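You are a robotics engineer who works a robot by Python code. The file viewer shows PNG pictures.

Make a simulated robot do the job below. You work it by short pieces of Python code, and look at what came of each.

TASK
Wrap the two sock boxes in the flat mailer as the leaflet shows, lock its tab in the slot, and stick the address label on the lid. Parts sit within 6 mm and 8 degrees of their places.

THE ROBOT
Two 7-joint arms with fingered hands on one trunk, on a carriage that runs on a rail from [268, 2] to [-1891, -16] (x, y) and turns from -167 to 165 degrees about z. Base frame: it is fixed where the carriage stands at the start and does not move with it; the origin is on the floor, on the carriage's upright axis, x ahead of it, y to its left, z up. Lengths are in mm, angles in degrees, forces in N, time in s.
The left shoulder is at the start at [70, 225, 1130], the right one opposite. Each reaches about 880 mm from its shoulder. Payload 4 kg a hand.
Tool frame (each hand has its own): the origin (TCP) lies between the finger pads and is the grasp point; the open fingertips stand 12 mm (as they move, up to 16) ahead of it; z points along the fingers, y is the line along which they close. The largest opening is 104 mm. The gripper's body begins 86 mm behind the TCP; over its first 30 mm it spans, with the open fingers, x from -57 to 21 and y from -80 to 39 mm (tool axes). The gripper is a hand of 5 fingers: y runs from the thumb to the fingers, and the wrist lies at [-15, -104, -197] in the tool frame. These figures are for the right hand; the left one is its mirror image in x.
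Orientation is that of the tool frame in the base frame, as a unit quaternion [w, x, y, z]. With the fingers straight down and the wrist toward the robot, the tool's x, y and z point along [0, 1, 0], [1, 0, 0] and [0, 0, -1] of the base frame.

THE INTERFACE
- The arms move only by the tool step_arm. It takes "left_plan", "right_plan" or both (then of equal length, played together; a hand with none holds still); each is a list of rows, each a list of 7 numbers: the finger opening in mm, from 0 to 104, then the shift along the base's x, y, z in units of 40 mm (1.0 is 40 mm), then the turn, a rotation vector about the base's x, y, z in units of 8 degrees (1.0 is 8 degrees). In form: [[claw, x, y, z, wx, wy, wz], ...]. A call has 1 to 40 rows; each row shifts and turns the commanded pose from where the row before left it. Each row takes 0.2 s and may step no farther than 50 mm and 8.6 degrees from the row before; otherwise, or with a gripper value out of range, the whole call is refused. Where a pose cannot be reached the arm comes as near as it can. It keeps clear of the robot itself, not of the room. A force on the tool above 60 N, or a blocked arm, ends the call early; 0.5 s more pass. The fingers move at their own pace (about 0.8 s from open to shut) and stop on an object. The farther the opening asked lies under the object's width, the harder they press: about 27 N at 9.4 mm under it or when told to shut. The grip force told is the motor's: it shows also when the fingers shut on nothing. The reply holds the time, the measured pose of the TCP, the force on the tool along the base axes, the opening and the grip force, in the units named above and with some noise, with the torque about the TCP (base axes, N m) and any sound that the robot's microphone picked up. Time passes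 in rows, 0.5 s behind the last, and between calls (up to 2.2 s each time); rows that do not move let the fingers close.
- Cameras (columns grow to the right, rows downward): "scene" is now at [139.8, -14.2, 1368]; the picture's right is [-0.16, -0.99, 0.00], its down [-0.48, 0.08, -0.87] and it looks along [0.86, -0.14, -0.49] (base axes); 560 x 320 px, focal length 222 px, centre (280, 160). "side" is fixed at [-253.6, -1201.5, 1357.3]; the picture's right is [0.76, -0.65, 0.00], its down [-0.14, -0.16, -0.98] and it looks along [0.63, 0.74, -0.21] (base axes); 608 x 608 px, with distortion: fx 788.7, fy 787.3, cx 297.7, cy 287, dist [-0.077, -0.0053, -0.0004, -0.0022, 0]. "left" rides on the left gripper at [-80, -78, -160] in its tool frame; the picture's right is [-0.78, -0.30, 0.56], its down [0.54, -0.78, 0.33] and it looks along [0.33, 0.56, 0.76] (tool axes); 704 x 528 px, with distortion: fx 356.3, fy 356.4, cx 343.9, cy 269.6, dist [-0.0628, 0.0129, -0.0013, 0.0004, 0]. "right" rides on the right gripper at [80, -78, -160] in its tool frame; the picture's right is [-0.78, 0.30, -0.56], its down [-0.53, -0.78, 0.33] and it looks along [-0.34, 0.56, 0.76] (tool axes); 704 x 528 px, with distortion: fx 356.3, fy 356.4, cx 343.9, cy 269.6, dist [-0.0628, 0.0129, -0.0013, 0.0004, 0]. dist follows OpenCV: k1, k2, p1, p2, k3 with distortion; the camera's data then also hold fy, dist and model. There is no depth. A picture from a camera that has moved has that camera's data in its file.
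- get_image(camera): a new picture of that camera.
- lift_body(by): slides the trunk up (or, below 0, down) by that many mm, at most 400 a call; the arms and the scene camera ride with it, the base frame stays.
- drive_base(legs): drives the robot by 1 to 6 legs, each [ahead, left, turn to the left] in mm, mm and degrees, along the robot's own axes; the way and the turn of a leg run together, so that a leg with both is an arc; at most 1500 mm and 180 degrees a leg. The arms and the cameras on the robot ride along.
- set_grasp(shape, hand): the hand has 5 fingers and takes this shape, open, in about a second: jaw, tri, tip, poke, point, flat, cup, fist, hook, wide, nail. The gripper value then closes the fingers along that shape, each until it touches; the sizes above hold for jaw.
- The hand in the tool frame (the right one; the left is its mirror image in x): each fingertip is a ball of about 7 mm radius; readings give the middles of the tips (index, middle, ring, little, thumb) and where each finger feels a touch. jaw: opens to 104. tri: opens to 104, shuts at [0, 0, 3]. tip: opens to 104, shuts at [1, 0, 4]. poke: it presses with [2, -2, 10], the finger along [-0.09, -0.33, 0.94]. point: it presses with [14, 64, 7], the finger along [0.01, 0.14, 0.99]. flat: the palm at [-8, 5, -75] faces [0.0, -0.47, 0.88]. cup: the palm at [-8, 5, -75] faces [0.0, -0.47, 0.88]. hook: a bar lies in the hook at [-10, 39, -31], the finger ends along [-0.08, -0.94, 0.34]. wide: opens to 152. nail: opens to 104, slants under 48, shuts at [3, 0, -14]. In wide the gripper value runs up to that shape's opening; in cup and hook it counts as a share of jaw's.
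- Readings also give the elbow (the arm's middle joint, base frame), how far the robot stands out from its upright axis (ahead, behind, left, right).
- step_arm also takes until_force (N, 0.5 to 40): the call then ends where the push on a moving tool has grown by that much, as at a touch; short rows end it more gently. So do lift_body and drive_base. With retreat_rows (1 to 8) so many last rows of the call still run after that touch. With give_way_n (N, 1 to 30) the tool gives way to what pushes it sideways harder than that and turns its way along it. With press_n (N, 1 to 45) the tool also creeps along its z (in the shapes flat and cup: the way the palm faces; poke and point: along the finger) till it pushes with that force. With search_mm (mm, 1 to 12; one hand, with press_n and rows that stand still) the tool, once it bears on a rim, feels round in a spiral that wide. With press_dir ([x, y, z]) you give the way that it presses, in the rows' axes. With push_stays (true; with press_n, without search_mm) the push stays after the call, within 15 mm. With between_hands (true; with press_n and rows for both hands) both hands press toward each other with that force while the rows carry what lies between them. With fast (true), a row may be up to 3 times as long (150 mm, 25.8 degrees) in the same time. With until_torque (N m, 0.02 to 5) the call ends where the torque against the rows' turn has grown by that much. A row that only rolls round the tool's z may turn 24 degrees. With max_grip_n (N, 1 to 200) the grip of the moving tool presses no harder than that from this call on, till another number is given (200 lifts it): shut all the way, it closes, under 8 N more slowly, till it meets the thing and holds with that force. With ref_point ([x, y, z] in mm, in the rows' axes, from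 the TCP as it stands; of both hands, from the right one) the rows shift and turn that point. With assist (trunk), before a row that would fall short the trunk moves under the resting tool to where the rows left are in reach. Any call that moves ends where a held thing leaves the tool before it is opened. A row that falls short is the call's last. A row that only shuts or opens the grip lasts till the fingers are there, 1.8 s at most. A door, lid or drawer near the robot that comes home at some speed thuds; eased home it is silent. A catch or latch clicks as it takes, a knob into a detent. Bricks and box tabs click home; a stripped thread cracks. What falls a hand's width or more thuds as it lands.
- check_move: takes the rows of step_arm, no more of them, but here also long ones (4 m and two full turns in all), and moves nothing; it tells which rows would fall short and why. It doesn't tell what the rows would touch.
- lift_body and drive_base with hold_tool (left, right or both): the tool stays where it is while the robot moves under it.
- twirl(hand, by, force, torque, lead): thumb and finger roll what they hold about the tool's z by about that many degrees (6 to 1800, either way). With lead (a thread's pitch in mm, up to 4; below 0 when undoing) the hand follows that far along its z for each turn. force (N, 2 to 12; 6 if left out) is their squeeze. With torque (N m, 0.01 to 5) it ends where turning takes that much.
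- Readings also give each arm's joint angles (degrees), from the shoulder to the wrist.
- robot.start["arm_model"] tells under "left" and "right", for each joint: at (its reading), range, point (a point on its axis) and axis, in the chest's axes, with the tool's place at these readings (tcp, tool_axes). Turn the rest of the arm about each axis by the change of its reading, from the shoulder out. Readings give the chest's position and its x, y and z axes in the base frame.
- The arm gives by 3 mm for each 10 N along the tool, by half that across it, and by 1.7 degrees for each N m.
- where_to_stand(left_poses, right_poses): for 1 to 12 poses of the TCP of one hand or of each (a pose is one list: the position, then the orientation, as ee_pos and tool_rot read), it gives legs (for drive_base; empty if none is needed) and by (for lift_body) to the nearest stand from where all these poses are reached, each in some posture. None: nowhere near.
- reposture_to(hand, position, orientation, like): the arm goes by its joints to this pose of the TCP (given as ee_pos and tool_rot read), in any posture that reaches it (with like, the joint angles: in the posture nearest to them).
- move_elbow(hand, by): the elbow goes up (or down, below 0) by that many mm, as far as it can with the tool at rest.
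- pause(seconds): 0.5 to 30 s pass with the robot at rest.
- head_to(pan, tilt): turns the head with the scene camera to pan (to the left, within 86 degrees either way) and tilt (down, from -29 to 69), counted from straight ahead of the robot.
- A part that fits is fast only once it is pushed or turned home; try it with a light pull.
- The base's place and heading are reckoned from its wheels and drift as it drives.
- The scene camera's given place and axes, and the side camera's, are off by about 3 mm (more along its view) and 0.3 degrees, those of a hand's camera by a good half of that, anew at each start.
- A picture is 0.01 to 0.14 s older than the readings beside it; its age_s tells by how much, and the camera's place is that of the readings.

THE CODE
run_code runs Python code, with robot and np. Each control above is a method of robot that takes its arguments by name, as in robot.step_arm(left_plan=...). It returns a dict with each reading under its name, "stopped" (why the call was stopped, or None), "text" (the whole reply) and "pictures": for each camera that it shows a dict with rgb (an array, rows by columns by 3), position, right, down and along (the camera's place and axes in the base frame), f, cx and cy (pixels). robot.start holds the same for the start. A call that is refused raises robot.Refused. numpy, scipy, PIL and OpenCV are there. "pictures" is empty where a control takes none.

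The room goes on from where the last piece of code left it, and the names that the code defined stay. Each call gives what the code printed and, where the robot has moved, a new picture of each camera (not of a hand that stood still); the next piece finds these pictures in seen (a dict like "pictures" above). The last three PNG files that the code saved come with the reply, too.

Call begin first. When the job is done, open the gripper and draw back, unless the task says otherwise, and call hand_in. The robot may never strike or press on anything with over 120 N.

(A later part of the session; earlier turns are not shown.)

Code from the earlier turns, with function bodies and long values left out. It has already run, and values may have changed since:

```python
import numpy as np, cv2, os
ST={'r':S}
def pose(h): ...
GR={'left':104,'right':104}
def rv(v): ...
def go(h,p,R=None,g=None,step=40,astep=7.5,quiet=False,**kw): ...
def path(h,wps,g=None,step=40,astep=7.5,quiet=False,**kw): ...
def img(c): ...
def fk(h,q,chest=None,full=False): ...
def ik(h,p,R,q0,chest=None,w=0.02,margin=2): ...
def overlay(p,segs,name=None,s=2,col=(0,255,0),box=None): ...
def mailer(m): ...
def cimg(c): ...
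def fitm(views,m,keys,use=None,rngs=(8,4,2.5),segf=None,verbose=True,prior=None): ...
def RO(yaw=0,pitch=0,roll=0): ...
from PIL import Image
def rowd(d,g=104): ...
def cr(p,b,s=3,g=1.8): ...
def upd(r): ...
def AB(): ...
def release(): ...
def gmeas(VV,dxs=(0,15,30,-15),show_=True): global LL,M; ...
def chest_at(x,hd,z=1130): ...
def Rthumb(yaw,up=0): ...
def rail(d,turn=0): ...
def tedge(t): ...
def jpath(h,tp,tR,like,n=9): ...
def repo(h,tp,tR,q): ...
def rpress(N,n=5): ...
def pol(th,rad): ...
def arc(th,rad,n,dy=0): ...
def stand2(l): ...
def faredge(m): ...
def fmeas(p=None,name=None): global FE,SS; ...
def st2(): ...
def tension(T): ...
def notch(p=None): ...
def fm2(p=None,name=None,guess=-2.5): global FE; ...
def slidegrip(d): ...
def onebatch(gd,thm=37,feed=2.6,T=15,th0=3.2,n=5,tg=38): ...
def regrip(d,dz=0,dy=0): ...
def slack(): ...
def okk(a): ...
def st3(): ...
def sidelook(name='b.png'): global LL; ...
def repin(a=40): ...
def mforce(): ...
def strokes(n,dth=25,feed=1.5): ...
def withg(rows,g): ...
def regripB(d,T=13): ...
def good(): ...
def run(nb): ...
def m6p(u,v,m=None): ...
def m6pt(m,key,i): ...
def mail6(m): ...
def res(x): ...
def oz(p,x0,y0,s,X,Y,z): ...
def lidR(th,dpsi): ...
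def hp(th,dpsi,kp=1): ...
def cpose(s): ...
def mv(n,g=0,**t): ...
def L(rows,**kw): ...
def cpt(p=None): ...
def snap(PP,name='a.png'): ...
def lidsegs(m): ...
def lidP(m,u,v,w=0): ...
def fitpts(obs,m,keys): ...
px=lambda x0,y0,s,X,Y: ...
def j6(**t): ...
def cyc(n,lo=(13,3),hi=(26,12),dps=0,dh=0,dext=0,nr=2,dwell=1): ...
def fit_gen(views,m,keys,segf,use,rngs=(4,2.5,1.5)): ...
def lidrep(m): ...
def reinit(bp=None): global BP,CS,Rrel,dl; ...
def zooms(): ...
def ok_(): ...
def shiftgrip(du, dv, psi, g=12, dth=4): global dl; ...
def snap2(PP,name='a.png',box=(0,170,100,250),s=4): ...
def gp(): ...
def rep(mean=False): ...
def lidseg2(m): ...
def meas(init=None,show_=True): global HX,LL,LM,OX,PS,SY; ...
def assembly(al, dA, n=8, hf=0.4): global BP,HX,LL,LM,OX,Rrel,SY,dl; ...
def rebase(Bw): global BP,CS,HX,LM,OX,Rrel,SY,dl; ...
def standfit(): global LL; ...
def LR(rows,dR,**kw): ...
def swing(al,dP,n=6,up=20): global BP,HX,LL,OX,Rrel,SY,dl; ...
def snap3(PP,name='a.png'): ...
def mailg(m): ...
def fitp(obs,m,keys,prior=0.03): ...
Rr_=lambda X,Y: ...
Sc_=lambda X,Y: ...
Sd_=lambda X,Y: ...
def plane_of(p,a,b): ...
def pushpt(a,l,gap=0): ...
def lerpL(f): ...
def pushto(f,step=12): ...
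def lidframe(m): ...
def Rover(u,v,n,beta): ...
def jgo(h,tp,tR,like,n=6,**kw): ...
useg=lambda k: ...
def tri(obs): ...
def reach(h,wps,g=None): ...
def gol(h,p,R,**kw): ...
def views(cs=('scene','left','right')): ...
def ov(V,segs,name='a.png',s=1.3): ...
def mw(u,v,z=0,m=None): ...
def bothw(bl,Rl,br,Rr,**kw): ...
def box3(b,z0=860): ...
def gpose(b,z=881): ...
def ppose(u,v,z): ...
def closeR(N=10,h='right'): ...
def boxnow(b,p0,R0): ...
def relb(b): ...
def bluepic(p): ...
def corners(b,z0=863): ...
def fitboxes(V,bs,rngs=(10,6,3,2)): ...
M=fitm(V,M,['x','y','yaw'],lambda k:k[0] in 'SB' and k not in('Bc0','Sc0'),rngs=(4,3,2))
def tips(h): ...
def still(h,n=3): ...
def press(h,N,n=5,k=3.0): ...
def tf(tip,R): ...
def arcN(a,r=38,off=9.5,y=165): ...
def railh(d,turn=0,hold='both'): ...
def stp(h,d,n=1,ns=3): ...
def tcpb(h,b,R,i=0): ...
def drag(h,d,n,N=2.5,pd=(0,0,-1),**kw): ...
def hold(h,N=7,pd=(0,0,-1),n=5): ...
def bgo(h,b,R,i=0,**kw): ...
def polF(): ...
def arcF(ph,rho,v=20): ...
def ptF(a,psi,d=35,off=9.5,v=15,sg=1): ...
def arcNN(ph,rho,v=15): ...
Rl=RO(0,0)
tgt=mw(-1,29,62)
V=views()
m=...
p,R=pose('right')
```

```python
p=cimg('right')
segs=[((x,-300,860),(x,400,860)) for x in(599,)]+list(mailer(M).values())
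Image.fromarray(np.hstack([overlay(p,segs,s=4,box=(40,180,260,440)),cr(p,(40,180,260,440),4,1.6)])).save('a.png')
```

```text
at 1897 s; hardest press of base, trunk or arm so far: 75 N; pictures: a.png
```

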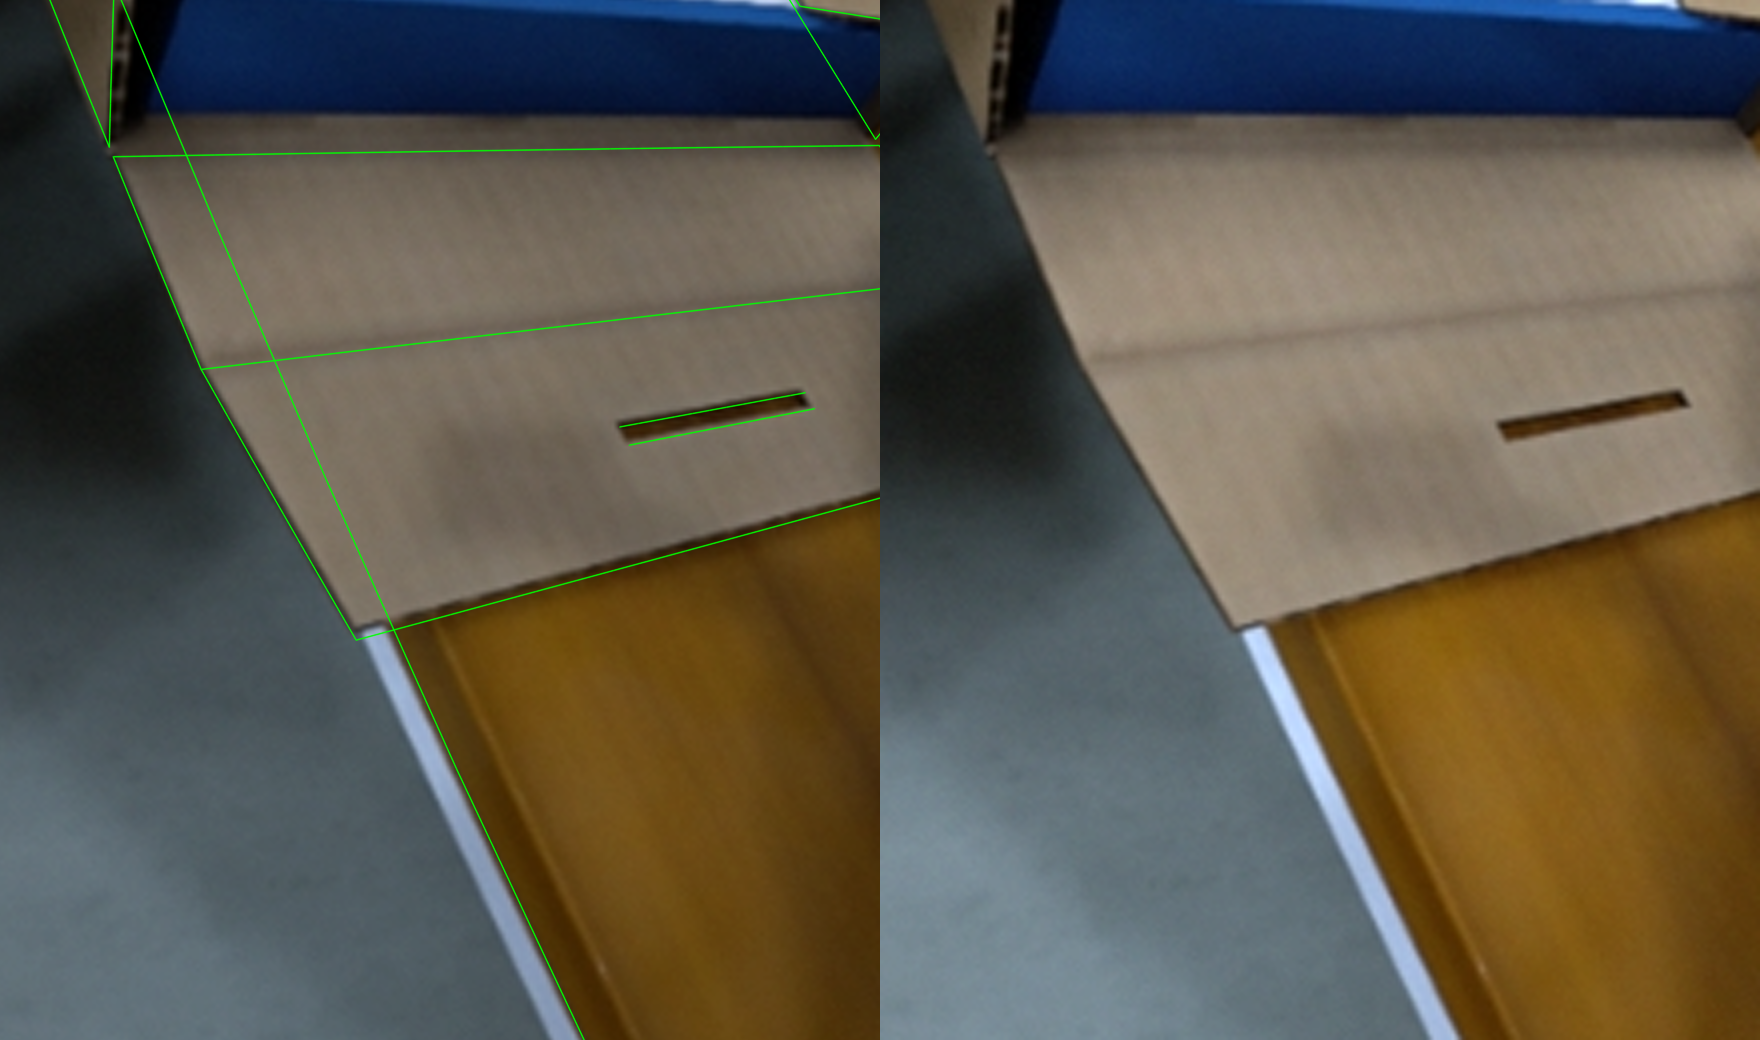

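```python
print(oz(p,40,180,4,440,625,860),oz(p,40,180,4,635,1035,860))
MT=np.array(ST['r']['right_fingertips'][1])
RF=RO(27,28); yS=M['y']-128
w=[(tf((590,-30,950),RO(35,25)),RO(35,25)),(tf((545,yS-10,880),RF),RF),(tf((550,yS,838),RF),RF),(tf((592,yS,838),RF),RF)]
assert reach('right',w); path('right',w,step=25); print(still('right',3),tips('right'),ST['r']['right_joint angles'],ST['r']['right_elbow'])
for z in(858,872,884):
    F=bgo('right',(594,yS,z),RF,i=1,step=5)
```

```text
[607.3 -17.3 860. ] [ 607.4 -102.7  860. ]
t=1900.7 stopped=None
  right p=[513.3, 5.1, 773.5] q=[0.128, 0.506, 0.828, 0.206] F=[0.4, 0.6, 0.1] T=[0.0, 0.08, 0.01] gap=96.1 gf=0.0
  left_touch: [None, [8.9, 72.7, 4.7], None, None, [-2.5, -73.5, 3.0]]
[-0.2  0.3  0.2] [[572.8  48.8 840.7]
 [593.3  33.5 841.5]
 [593.9  10.  840.4]
 [581.8 -21.2 840.3]
 [519.6  54.2 841.9]] [5.1, 39.3, -61.5, 116.9, -39.7, -50.1, 76.0] [266.9, -396.9, 947.3]
   None [-0.8  0.  -1. ] [592.8  32.2 854. ] [None, [-11.2, 102.7, -33.3], None, None, None]
   None [-0.  -0.2 -2.7] [593.5  35.1 870.4] [None, [-10.1, 103.0, -32.1], None, None, None]
   None [-0.7 -0.1 -3.7] [595.2  32.6 883.2] [None, [-8.5, 104.3, -31.9], None, None, None]
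at 1908 s; hardest press of base, trunk or arm so far: 75 N; pictures: scene, right, side
```

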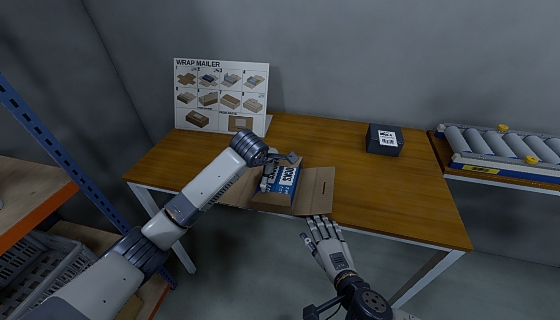

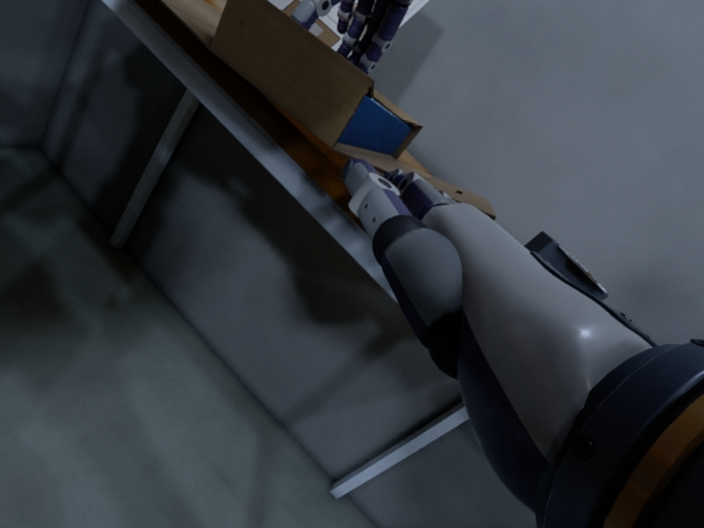

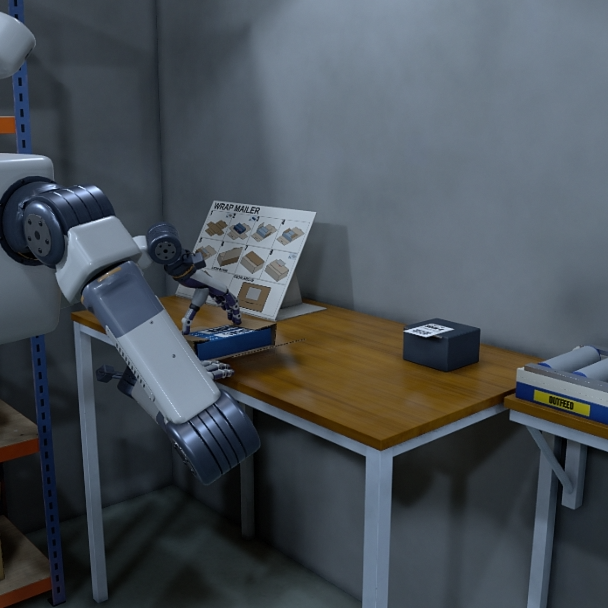

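```python
def ptS(u,a,r=44,off=9.5):
    t=np.radians(a); return mw(u,-M['W']/2-r*np.cos(t)-off*np.sin(t),2+r*np.sin(t)-off*np.cos(t))
wl=[(ptS(-88,38,54),RO(40,28)),(ptS(-76,52,48),RO(55,27)),(ptS(-58,66,45),RO(68,26)),(ptS(-40,80,43),RO(76,25))]
q=ST['r']['right_joint angles']
for b,R in wl:
    q,e,a=ik('right',tf(b,R),R,q); pts=fk('right',q,full=True)[2]; print(b.round(0),q.round(0),round(e,1),'elbow',pts[3].round(0),'wr',pts[5].round(0),pts[6].round(0),'cam',(tf(b,R)+R@[80,-78,-160]).round(0))
assert reach('right',[(tf(b,R),R) for b,R in wl])
for b,R in wl[:2]:
    F=bgo('right',b,R,i=1,step=5,astep=4)
    if np.linalg.norm(F)>8: break
print(ST['r']['right_elbow'],ST['r']['left_wrist_force'])
```

```text
[599.  49. 888.] [ 15.  49. -63. 123. -23. -40.  68.] 0.0 elbow [ 311. -432.  995.] wr [ 395. -127.  945.] [433. -95. 922.] cam [365. -28. 924.]
[611.  60. 894.] [ 33.  56. -74. 117.  -8. -21.  62.] 0.0 elbow [ 360. -450. 1052.] wr [ 460. -161.  956.] [ 489. -121.  932.] cam [406. -74. 935.]
[629.  70. 899.] [ 60.  57. -98. 107.  -2.  -2.  64.] 0.0 elbow [ 419. -439. 1115.] wr [ 532. -178.  966.] [ 551. -133.  941.] cam [ 459. -106.  944.]
[647.  81. 903.] [  72.   52. -110.   98.   -3.   11.   70.] 0.0 elbow [ 452. -414. 1145.] wr [ 586. -178.  974.] [ 598. -131.  948.] cam [ 504. -117.  951.]
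   None [-0.6 -3.1 -2.9] [600.   48.3 887.2] [[7.4, 103.8, -24.1], [-6.5, 108.6, -25.1], None, None, None]
   None [-3.7 -5.  -3.5] [608.8  60.6 897.4] [[8.0, 104.7, -25.2], [-7.3, 114.0, -20.1], None, None, None]
[355.5, -451.3, 1053.7] [1.3, 4.9, 7.7]
at 1913 s; hardest press of base, trunk or arm so far: 75 N; pictures: scene, right, side
```

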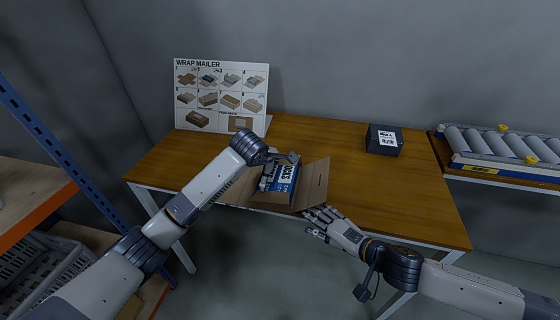

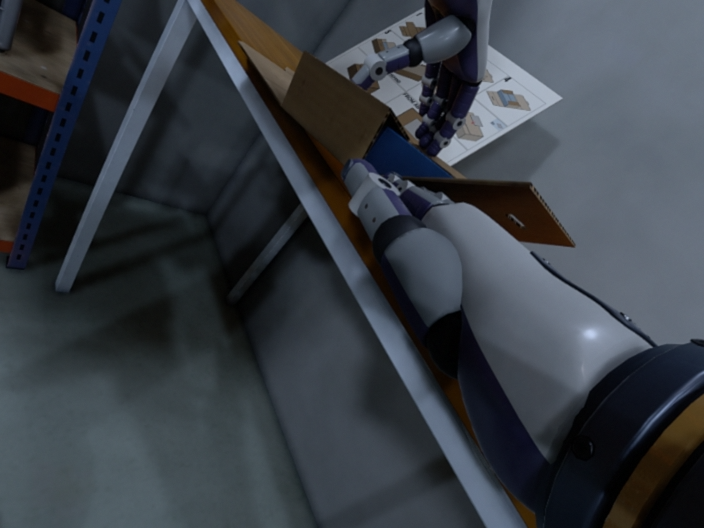

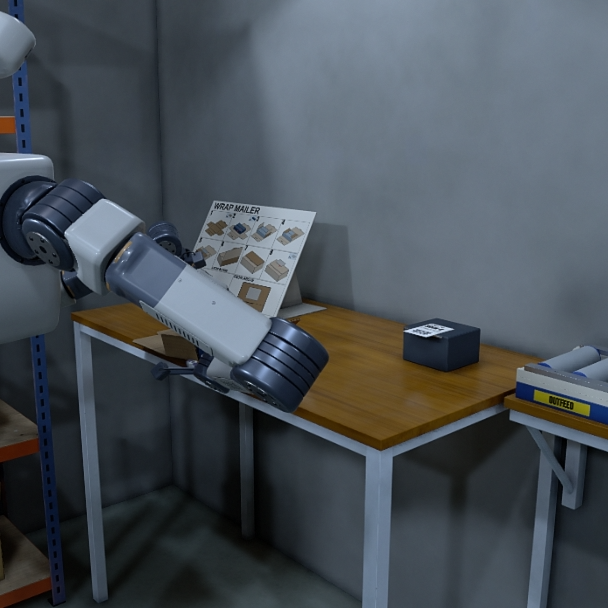

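```python
hold('left',13,n=6)
RS=RO(78,26)
bgo('right',ptS(-72,30,70),RO(60,28),i=1,step=6)
bgo('right',ptS(-20,24,95),RS,i=1,step=12,astep=5)
V=views()
m=fitm(V,M,['x','y','yaw'],use=lambda k:k[0] in'BNF' and k[1]!='c')
m=fitm(V,{**m,'aS':30,'aS2':0},['aS','aS2'],use=lambda k:k[0] in'Ss' and k[1]!='c',rngs=(14,8,4,2)); M.update(m)
ov(V,list(mailer(m).values())); print(ST['r']['right_joint angles'],ST['r']['right_elbow'])
```

```text
hold left None [2.0, 3.6, 13.9] [754.  187.7 915. ]
   None [-0.6 -1.4 -2.1] [616.9  31.6 888.5] [None, [-6.6, 110.2, -26.2], None, None, None]
   None [ 0.3 -0.4 -0.9] [665.6   5.2 897.3] [None, [-8.8, 103.4, -41.2], None, None, None]
{'x': 688.4, 'y': 161.8, 'yaw': 1.3} n 231 med 0.88
{'aS': 13.9, 'aS2': 26.6} n 100 med 0.75
[68.7, 57.7, -106.7, 89.2, -4.1, 25.9, 66.2] [429.5, -439.4, 1144.1]
at 1921 s; hardest press of base, trunk or arm so far: 75 N; pictures: scene, right, left, side, a.png
```

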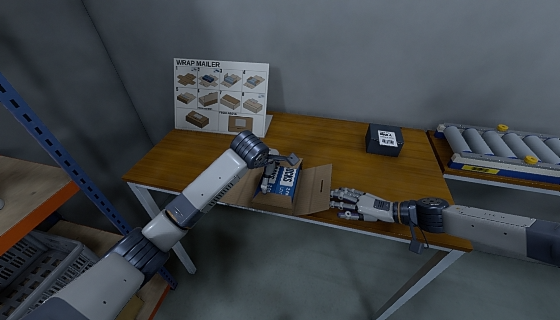

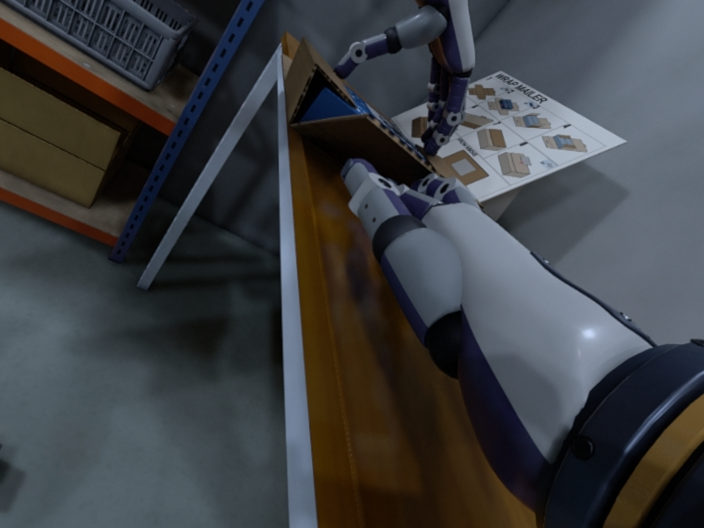

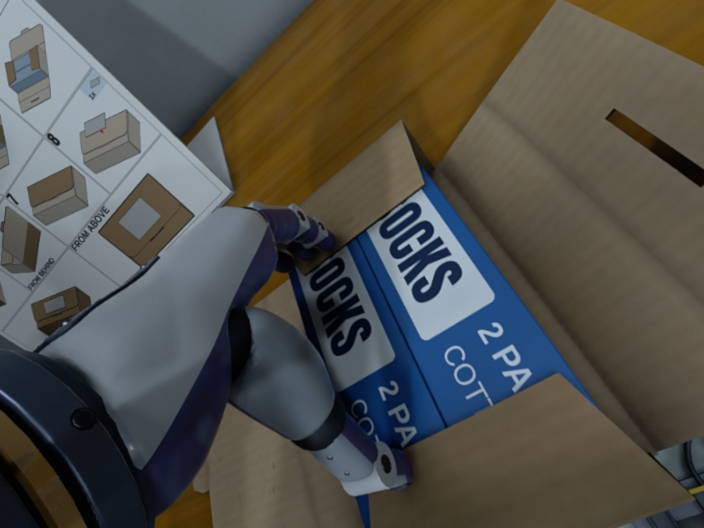

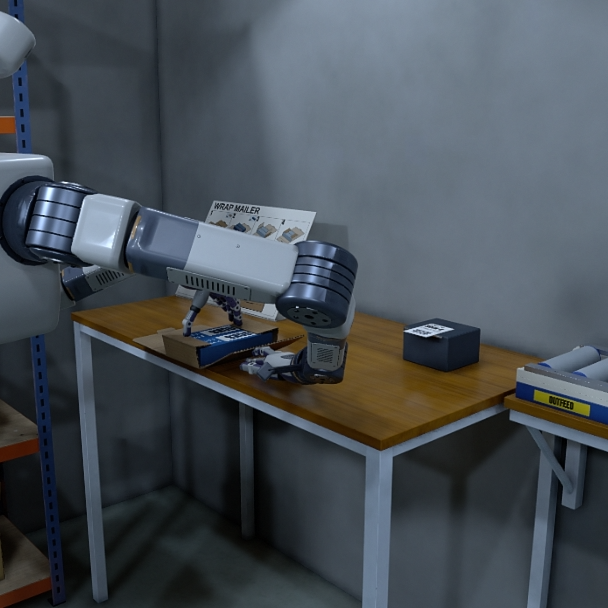

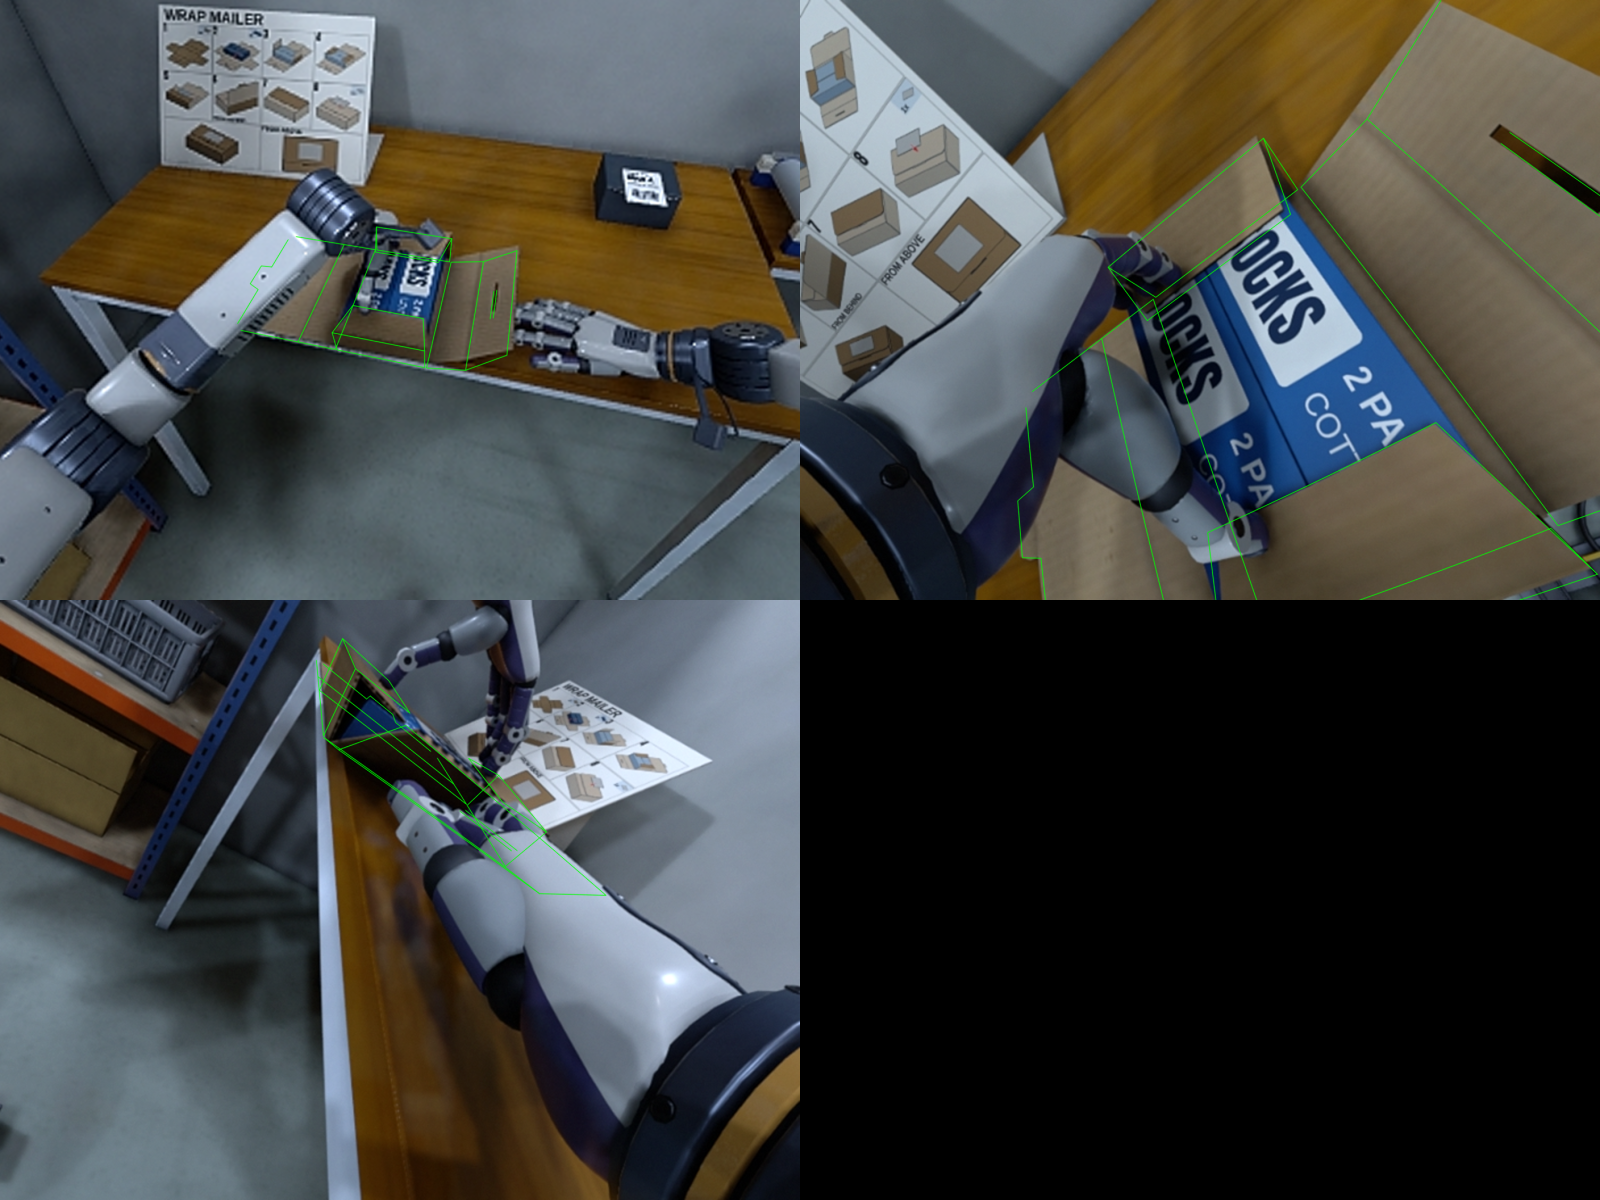

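```python
for a in(36,50,64,78,88):
    F=bgo('right',ptS(-12,a,99),RS,i=1,step=6)
    if np.linalg.norm(F)>8: break
V=views()
m=fitm(V,M,['x','y','yaw'],use=lambda k:k[0] in'BNF' and k[1]!='c')
m=fitm(V,{**m,'aS':83,'aS2':10},['aS','aS2'],use=lambda k:k[0] in'Ss' and k[1]!='c',rngs=(8,4,2)); M.update(m)
ov(V,list(mailer(m).values())); print(ST['r']['right_joint angles'],ST['r']['right_elbow'],ST['r']['left_wrist_force'])
```

```text
None [-0.1 -0.8 -1.6] [680.4  11.9 908.5] [None, [-7.0, 111.3, -23.7], None, None, None]
   None [ 0.5 -1.2 -2.4] [679.2  30.  931.8] [None, [-6.1, 116.0, -22.0], None, None, None]
   None [-0.1 -1.9 -1.8] [677.3  44.8 948.5] [None, [-7.6, 115.1, -20.1], None, None, None]
   None [-0.4 -1.8 -0.3] [679.7  66.8 958.8] [None, [-7.6, 113.3, -19.5], None, None, None]
   None [ 0.4 -1.9  0.1] [678.1  85.3 959.5] [None, [-7.4, 114.4, -18.0], None, None, None]
{'x': 688.2, 'y': 163.2, 'yaw': 2.2} n 235 med 0.74
{'aS': 82.0, 'aS2': 11.2} n 120 med 0.79
[82.2, 50.7, -113.5, 95.2, -6.9, 16.3, 80.0] [468.1, -403.3, 1183.5] [-0.2, -0.7, 12.7]
at 1934 s; hardest press of base, trunk or arm so far: 75 N; pictures: scene, right, side, a.png
```

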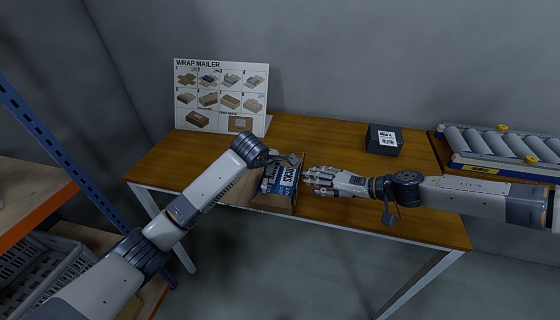

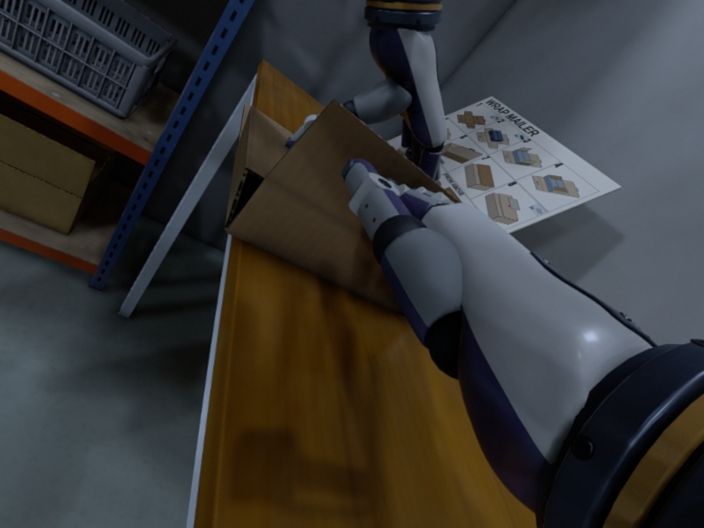

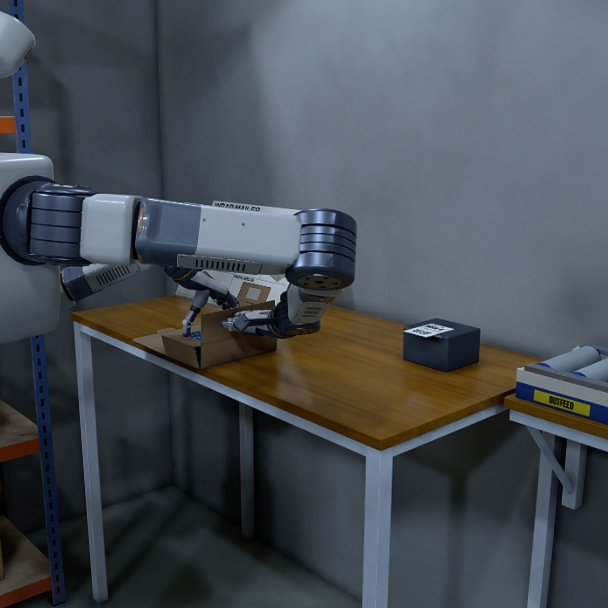

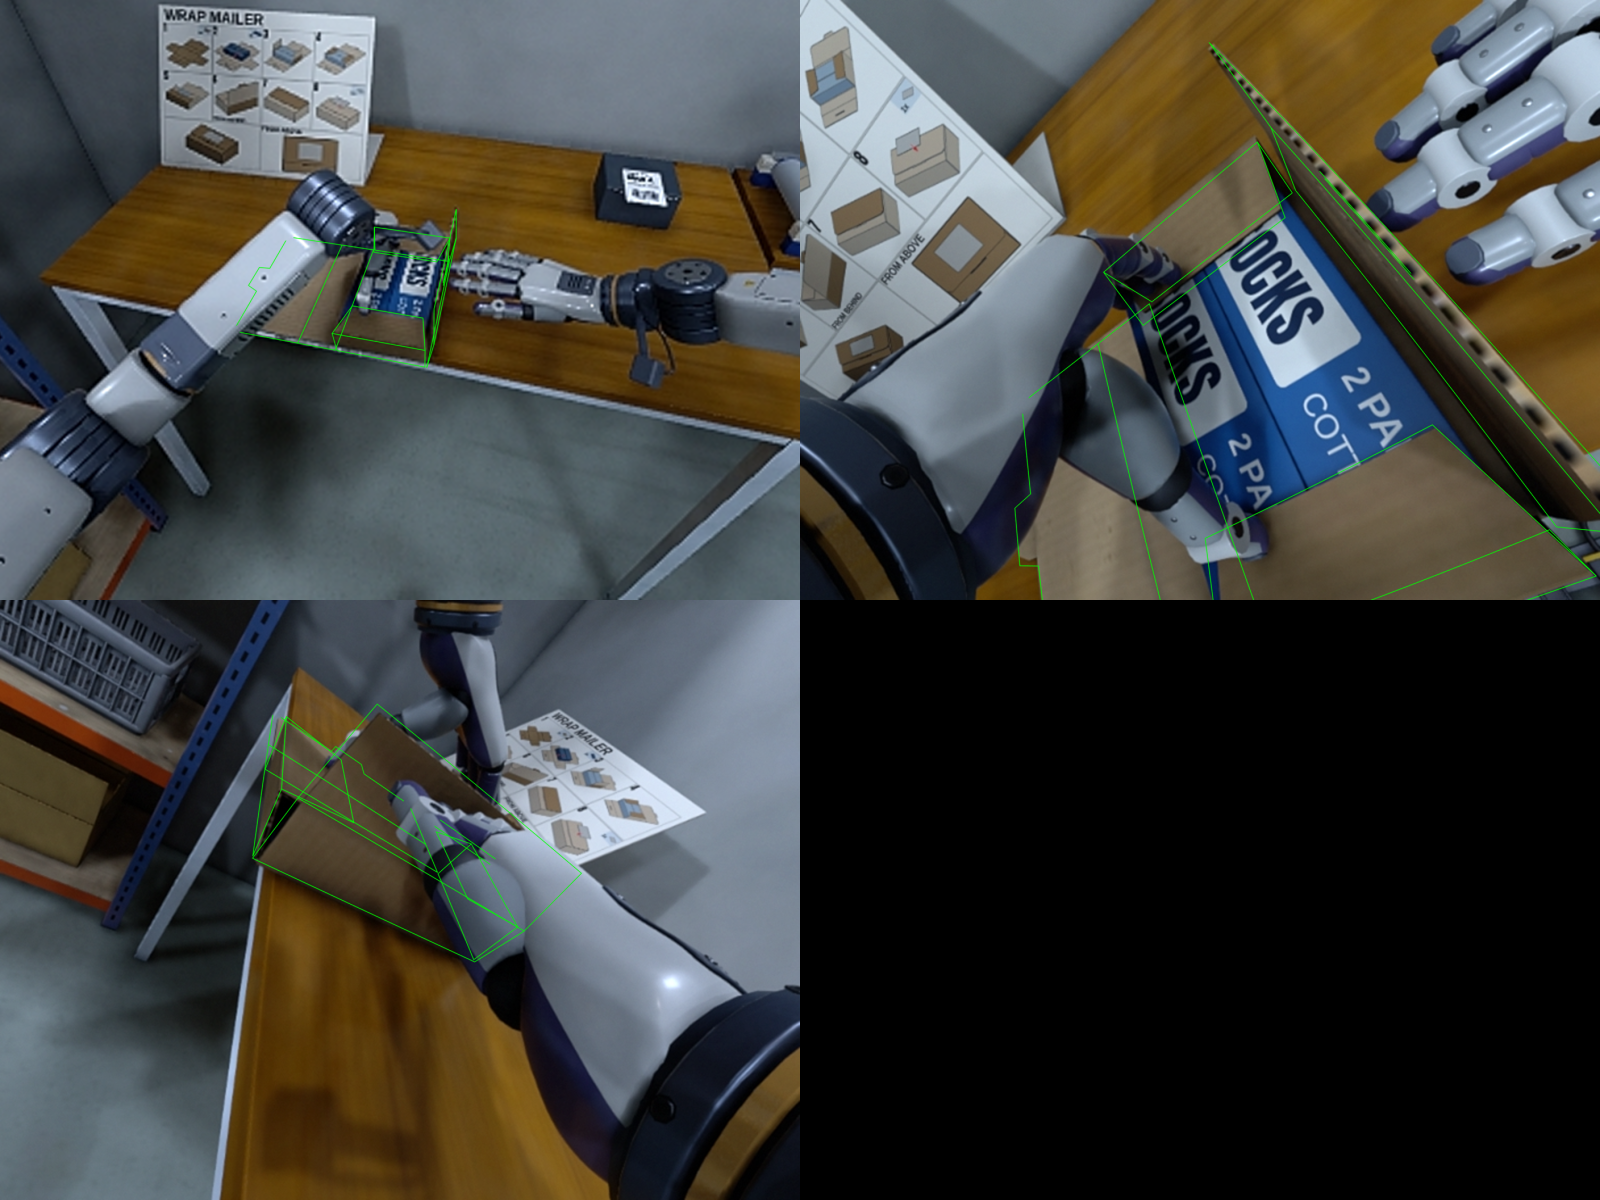

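```python
def ptS2(u,a,psi,d=45,off=9.5,sg=-1,h=52.7):
    a=np.radians(a);s=np.radians(psi)
    v=M['W']/2+h*np.cos(a)+d*np.cos(s)+off*np.sin(s); z=2+h*np.sin(a)+d*np.sin(s)-off*np.cos(s)
    return mw(u,sg*v,z)
for psi in(108,122,137,152,165,174):
    F=bgo('right',ptS2(-12,92,psi),RS,i=1,step=4)
    if np.linalg.norm(F)>9: break
V=views()
m=fitm(V,{**M,'aS':92,'aS2':82},['aS','aS2'],use=lambda k:k[0] in'Ss' and k[1]!='c',rngs=(8,4,2)); M.update(m)
ov(V,list(mailer(m).values())); print(ST['r']['right_joint angles'],ST['r']['right_elbow'],ST['r']['left_wrist_force'])
```

```text
None [-0.6 -4.   0. ] [678.5 105.2 956.4] [None, [-7.1, 114.2, -19.0], None, None, None]
   None [ 0.7 -3.5  1.5] [681.5 116.5 966.1] [None, [-7.1, 116.3, -22.0], None, None, None]
   None [ 1.3 -2.3  6.3] [676.4 125.8 951.5] [None, [-8.6, 107.3, -14.2], None, None, None]
   None [ 0.9 -2.3  3.5] [676.2 137.2 941.7] [None, [-10.3, 106.3, -13.9], None, None, None]
   None [-0.4 -3.5  3.1] [676.1 143.3 936.1] [None, [-9.7, 105.9, -15.0], None, None, None]
   None [-0.9 -1.9  4.1] [677.8 144.6 929.7] [None, [-10.1, 105.7, -13.9], None, None, None]
{'aS': 94.4, 'aS2': 77.2} n 120 med 0.48
[76.8, 41.4, -110.3, 89.7, -6.2, 12.3, 78.7] [488.8, -359.1, 1153.3] [0.7, -1.0, 12.1]
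at 1947 s; hardest press of base, trunk or arm so far: 75 N; pictures: scene, right, side, a.png
```

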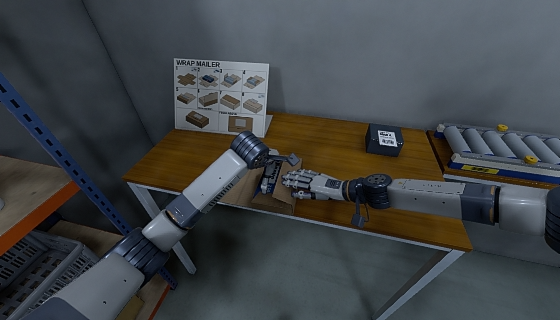

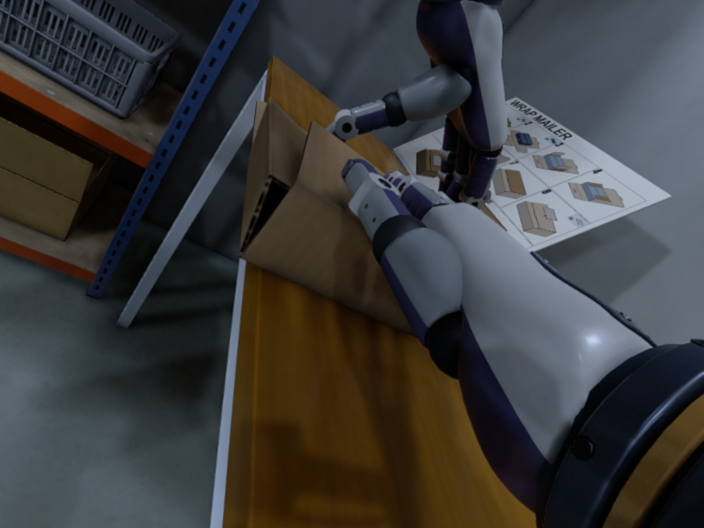

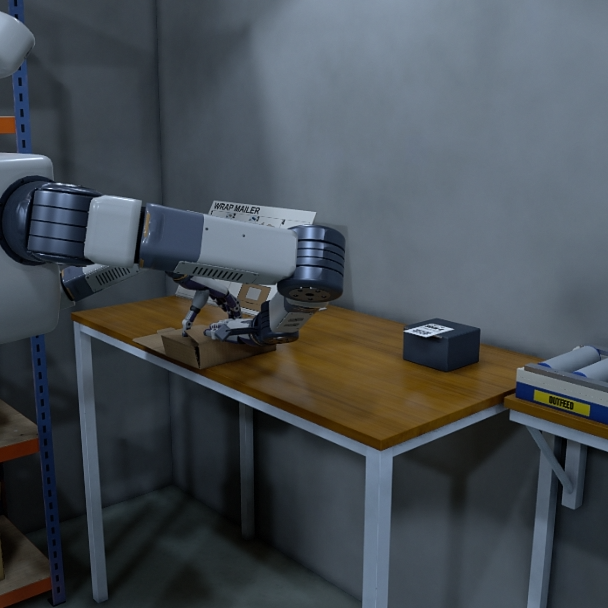

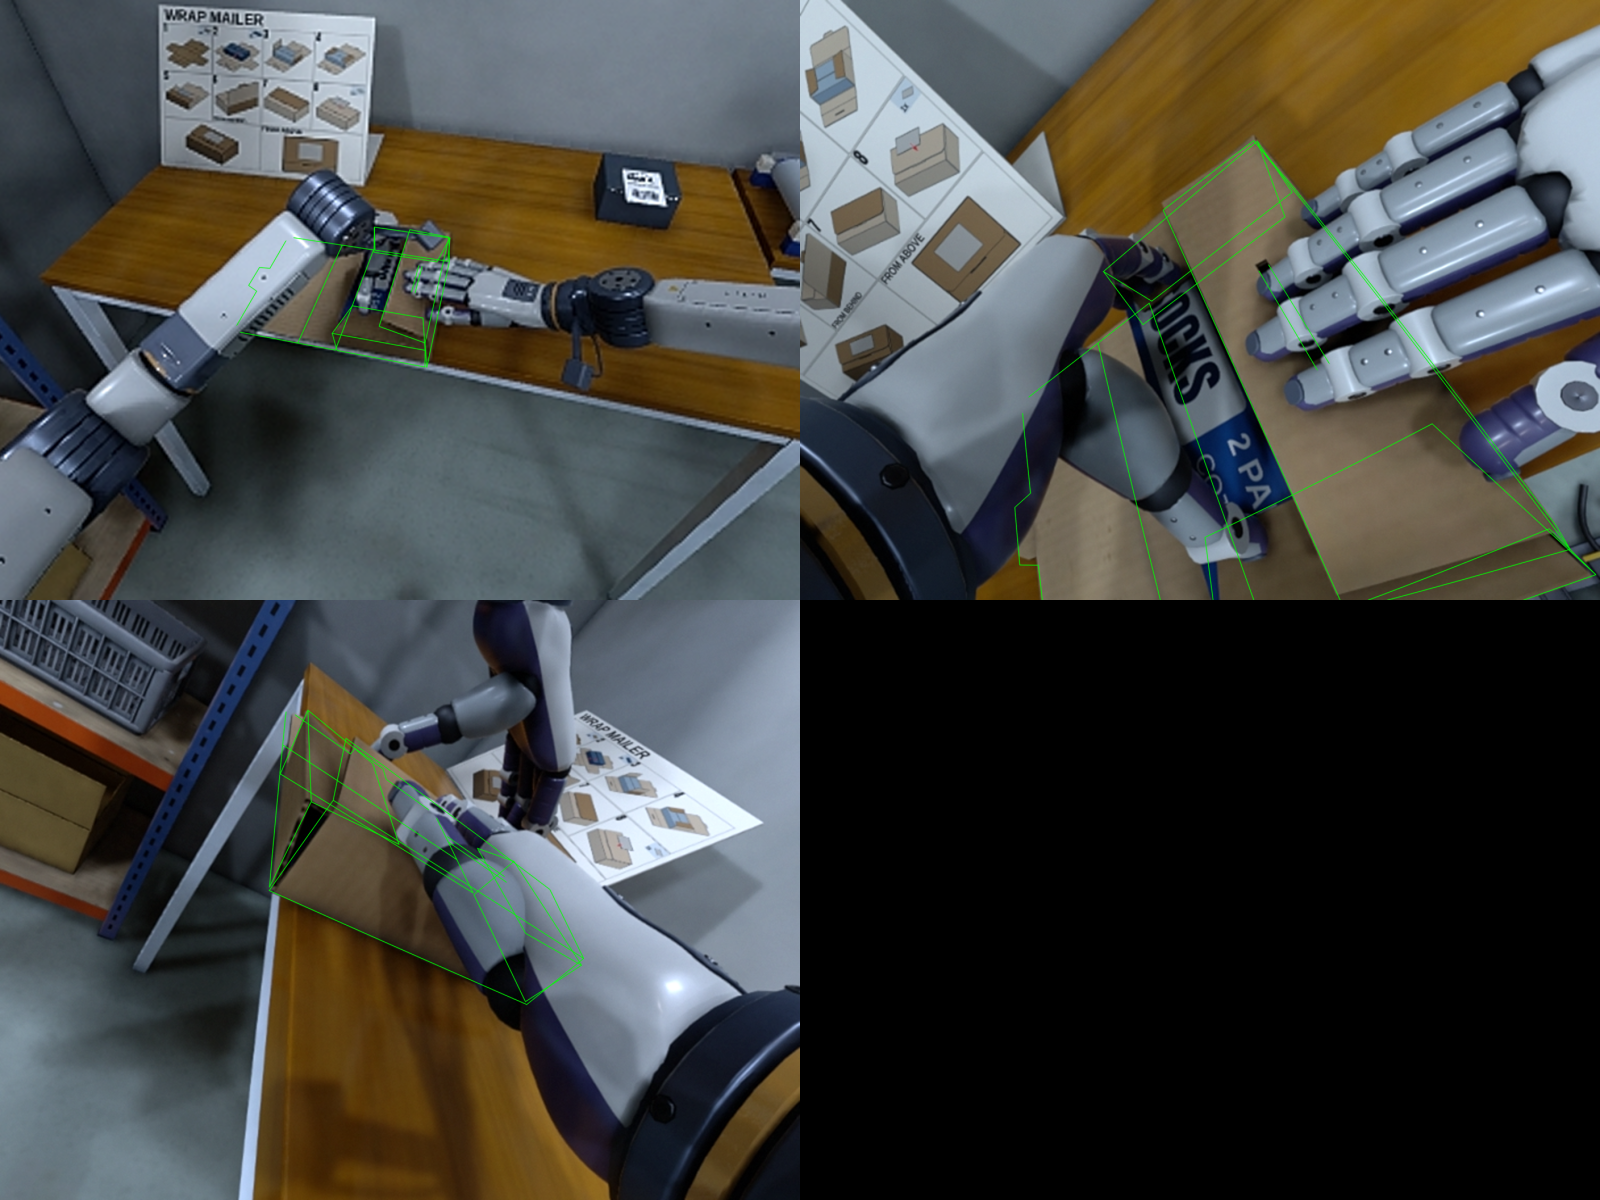

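```python
def stq(h,d,n=2,i=1):
    upd(robot.step_arm(**{h+'_plan':[rowd(np.array(d,float)/n,GR[h])]*n})); F=still(h,3)
    print('  ',F,(rv([0,0,-M['yaw']])@(tips(h)[i]-mw(0,0,0))).round(1),ST['r'].get(h+'_touch')); return F
for i in range(5):
    F=stq('right',(0,0,-3))
    if F[2]>7: break
for i in range(3): F=stq('right',(0,-5,-0.5),3)
V=views()
m=fitm(V,{**M,'aS':80,'aS2':104},['aS','aS2'],use=lambda k:k[0] in'Ss' and k[1]!='c',rngs=(8,4,2)); M.update(m)
ov(V,list(mailer(m).values()))
```

```text
[-0.9 -0.9  4.1] [-11.1 -17.8  65.8] [None, [-9.8, 104.9, -14.1], None, None, None]
   [-0.5  0.   4.1] [-11.5 -16.3  63. ] [[11.8, 92.9, -18.6], [-11.0, 104.4, -14.1], None, None, None]
   [-0.4  0.7  3.8] [-10.9 -15.5  60.3] [[12.0, 94.3, -19.1], [-10.9, 104.1, -15.0], [-33.2, 94.2, -19.2], None, None]
   [-0.2  0.3  6.5] [-13.9 -16.7  58.9] [[11.9, 93.2, -19.7], [-11.0, 103.0, -15.3], [-33.0, 94.4, -19.6], [-54.9, 75.3, -31.6], [39.8, 53.8, -41.6]]
   [-0.1  0.2  8.3] [-12.  -14.7  58.1] [[11.0, 92.8, -19.5], [-11.5, 102.7, -13.6], [-32.9, 94.9, -18.6], [-55.2, 75.1, -31.0], [40.3, 53.6, -41.2]]
   [-0.   0.8  7.9] [-12.7 -20.8  58.6] [[12.8, 92.9, -21.0], [-11.7, 102.6, -15.4], [-32.8, 95.3, -18.9], [-54.0, 75.0, -31.1], [41.7, 55.0, -40.8]]
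   [-0.1  0.6  8.5] [-12.4 -27.4  57.8] [[12.6, 93.5, -20.6], [-10.9, 103.3, -13.3], [-33.3, 94.7, -18.5], None, [41.2, 55.8, -41.5]]
   [0.4 1.  8.8] [-11.8 -32.   58.3] [[12.4, 94.6, -19.8], [-11.4, 103.9, -14.7], [-33.1, 94.8, -20.9], [-53.6, 75.4, -30.3], [41.5, 55.3, -41.0]]
{'aS': 79.3, 'aS2': 102.5} n 139 med 0.74
at 1964 s; hardest press of base, trunk or arm so far: 75 N; pictures: scene, right, side, a.png
```

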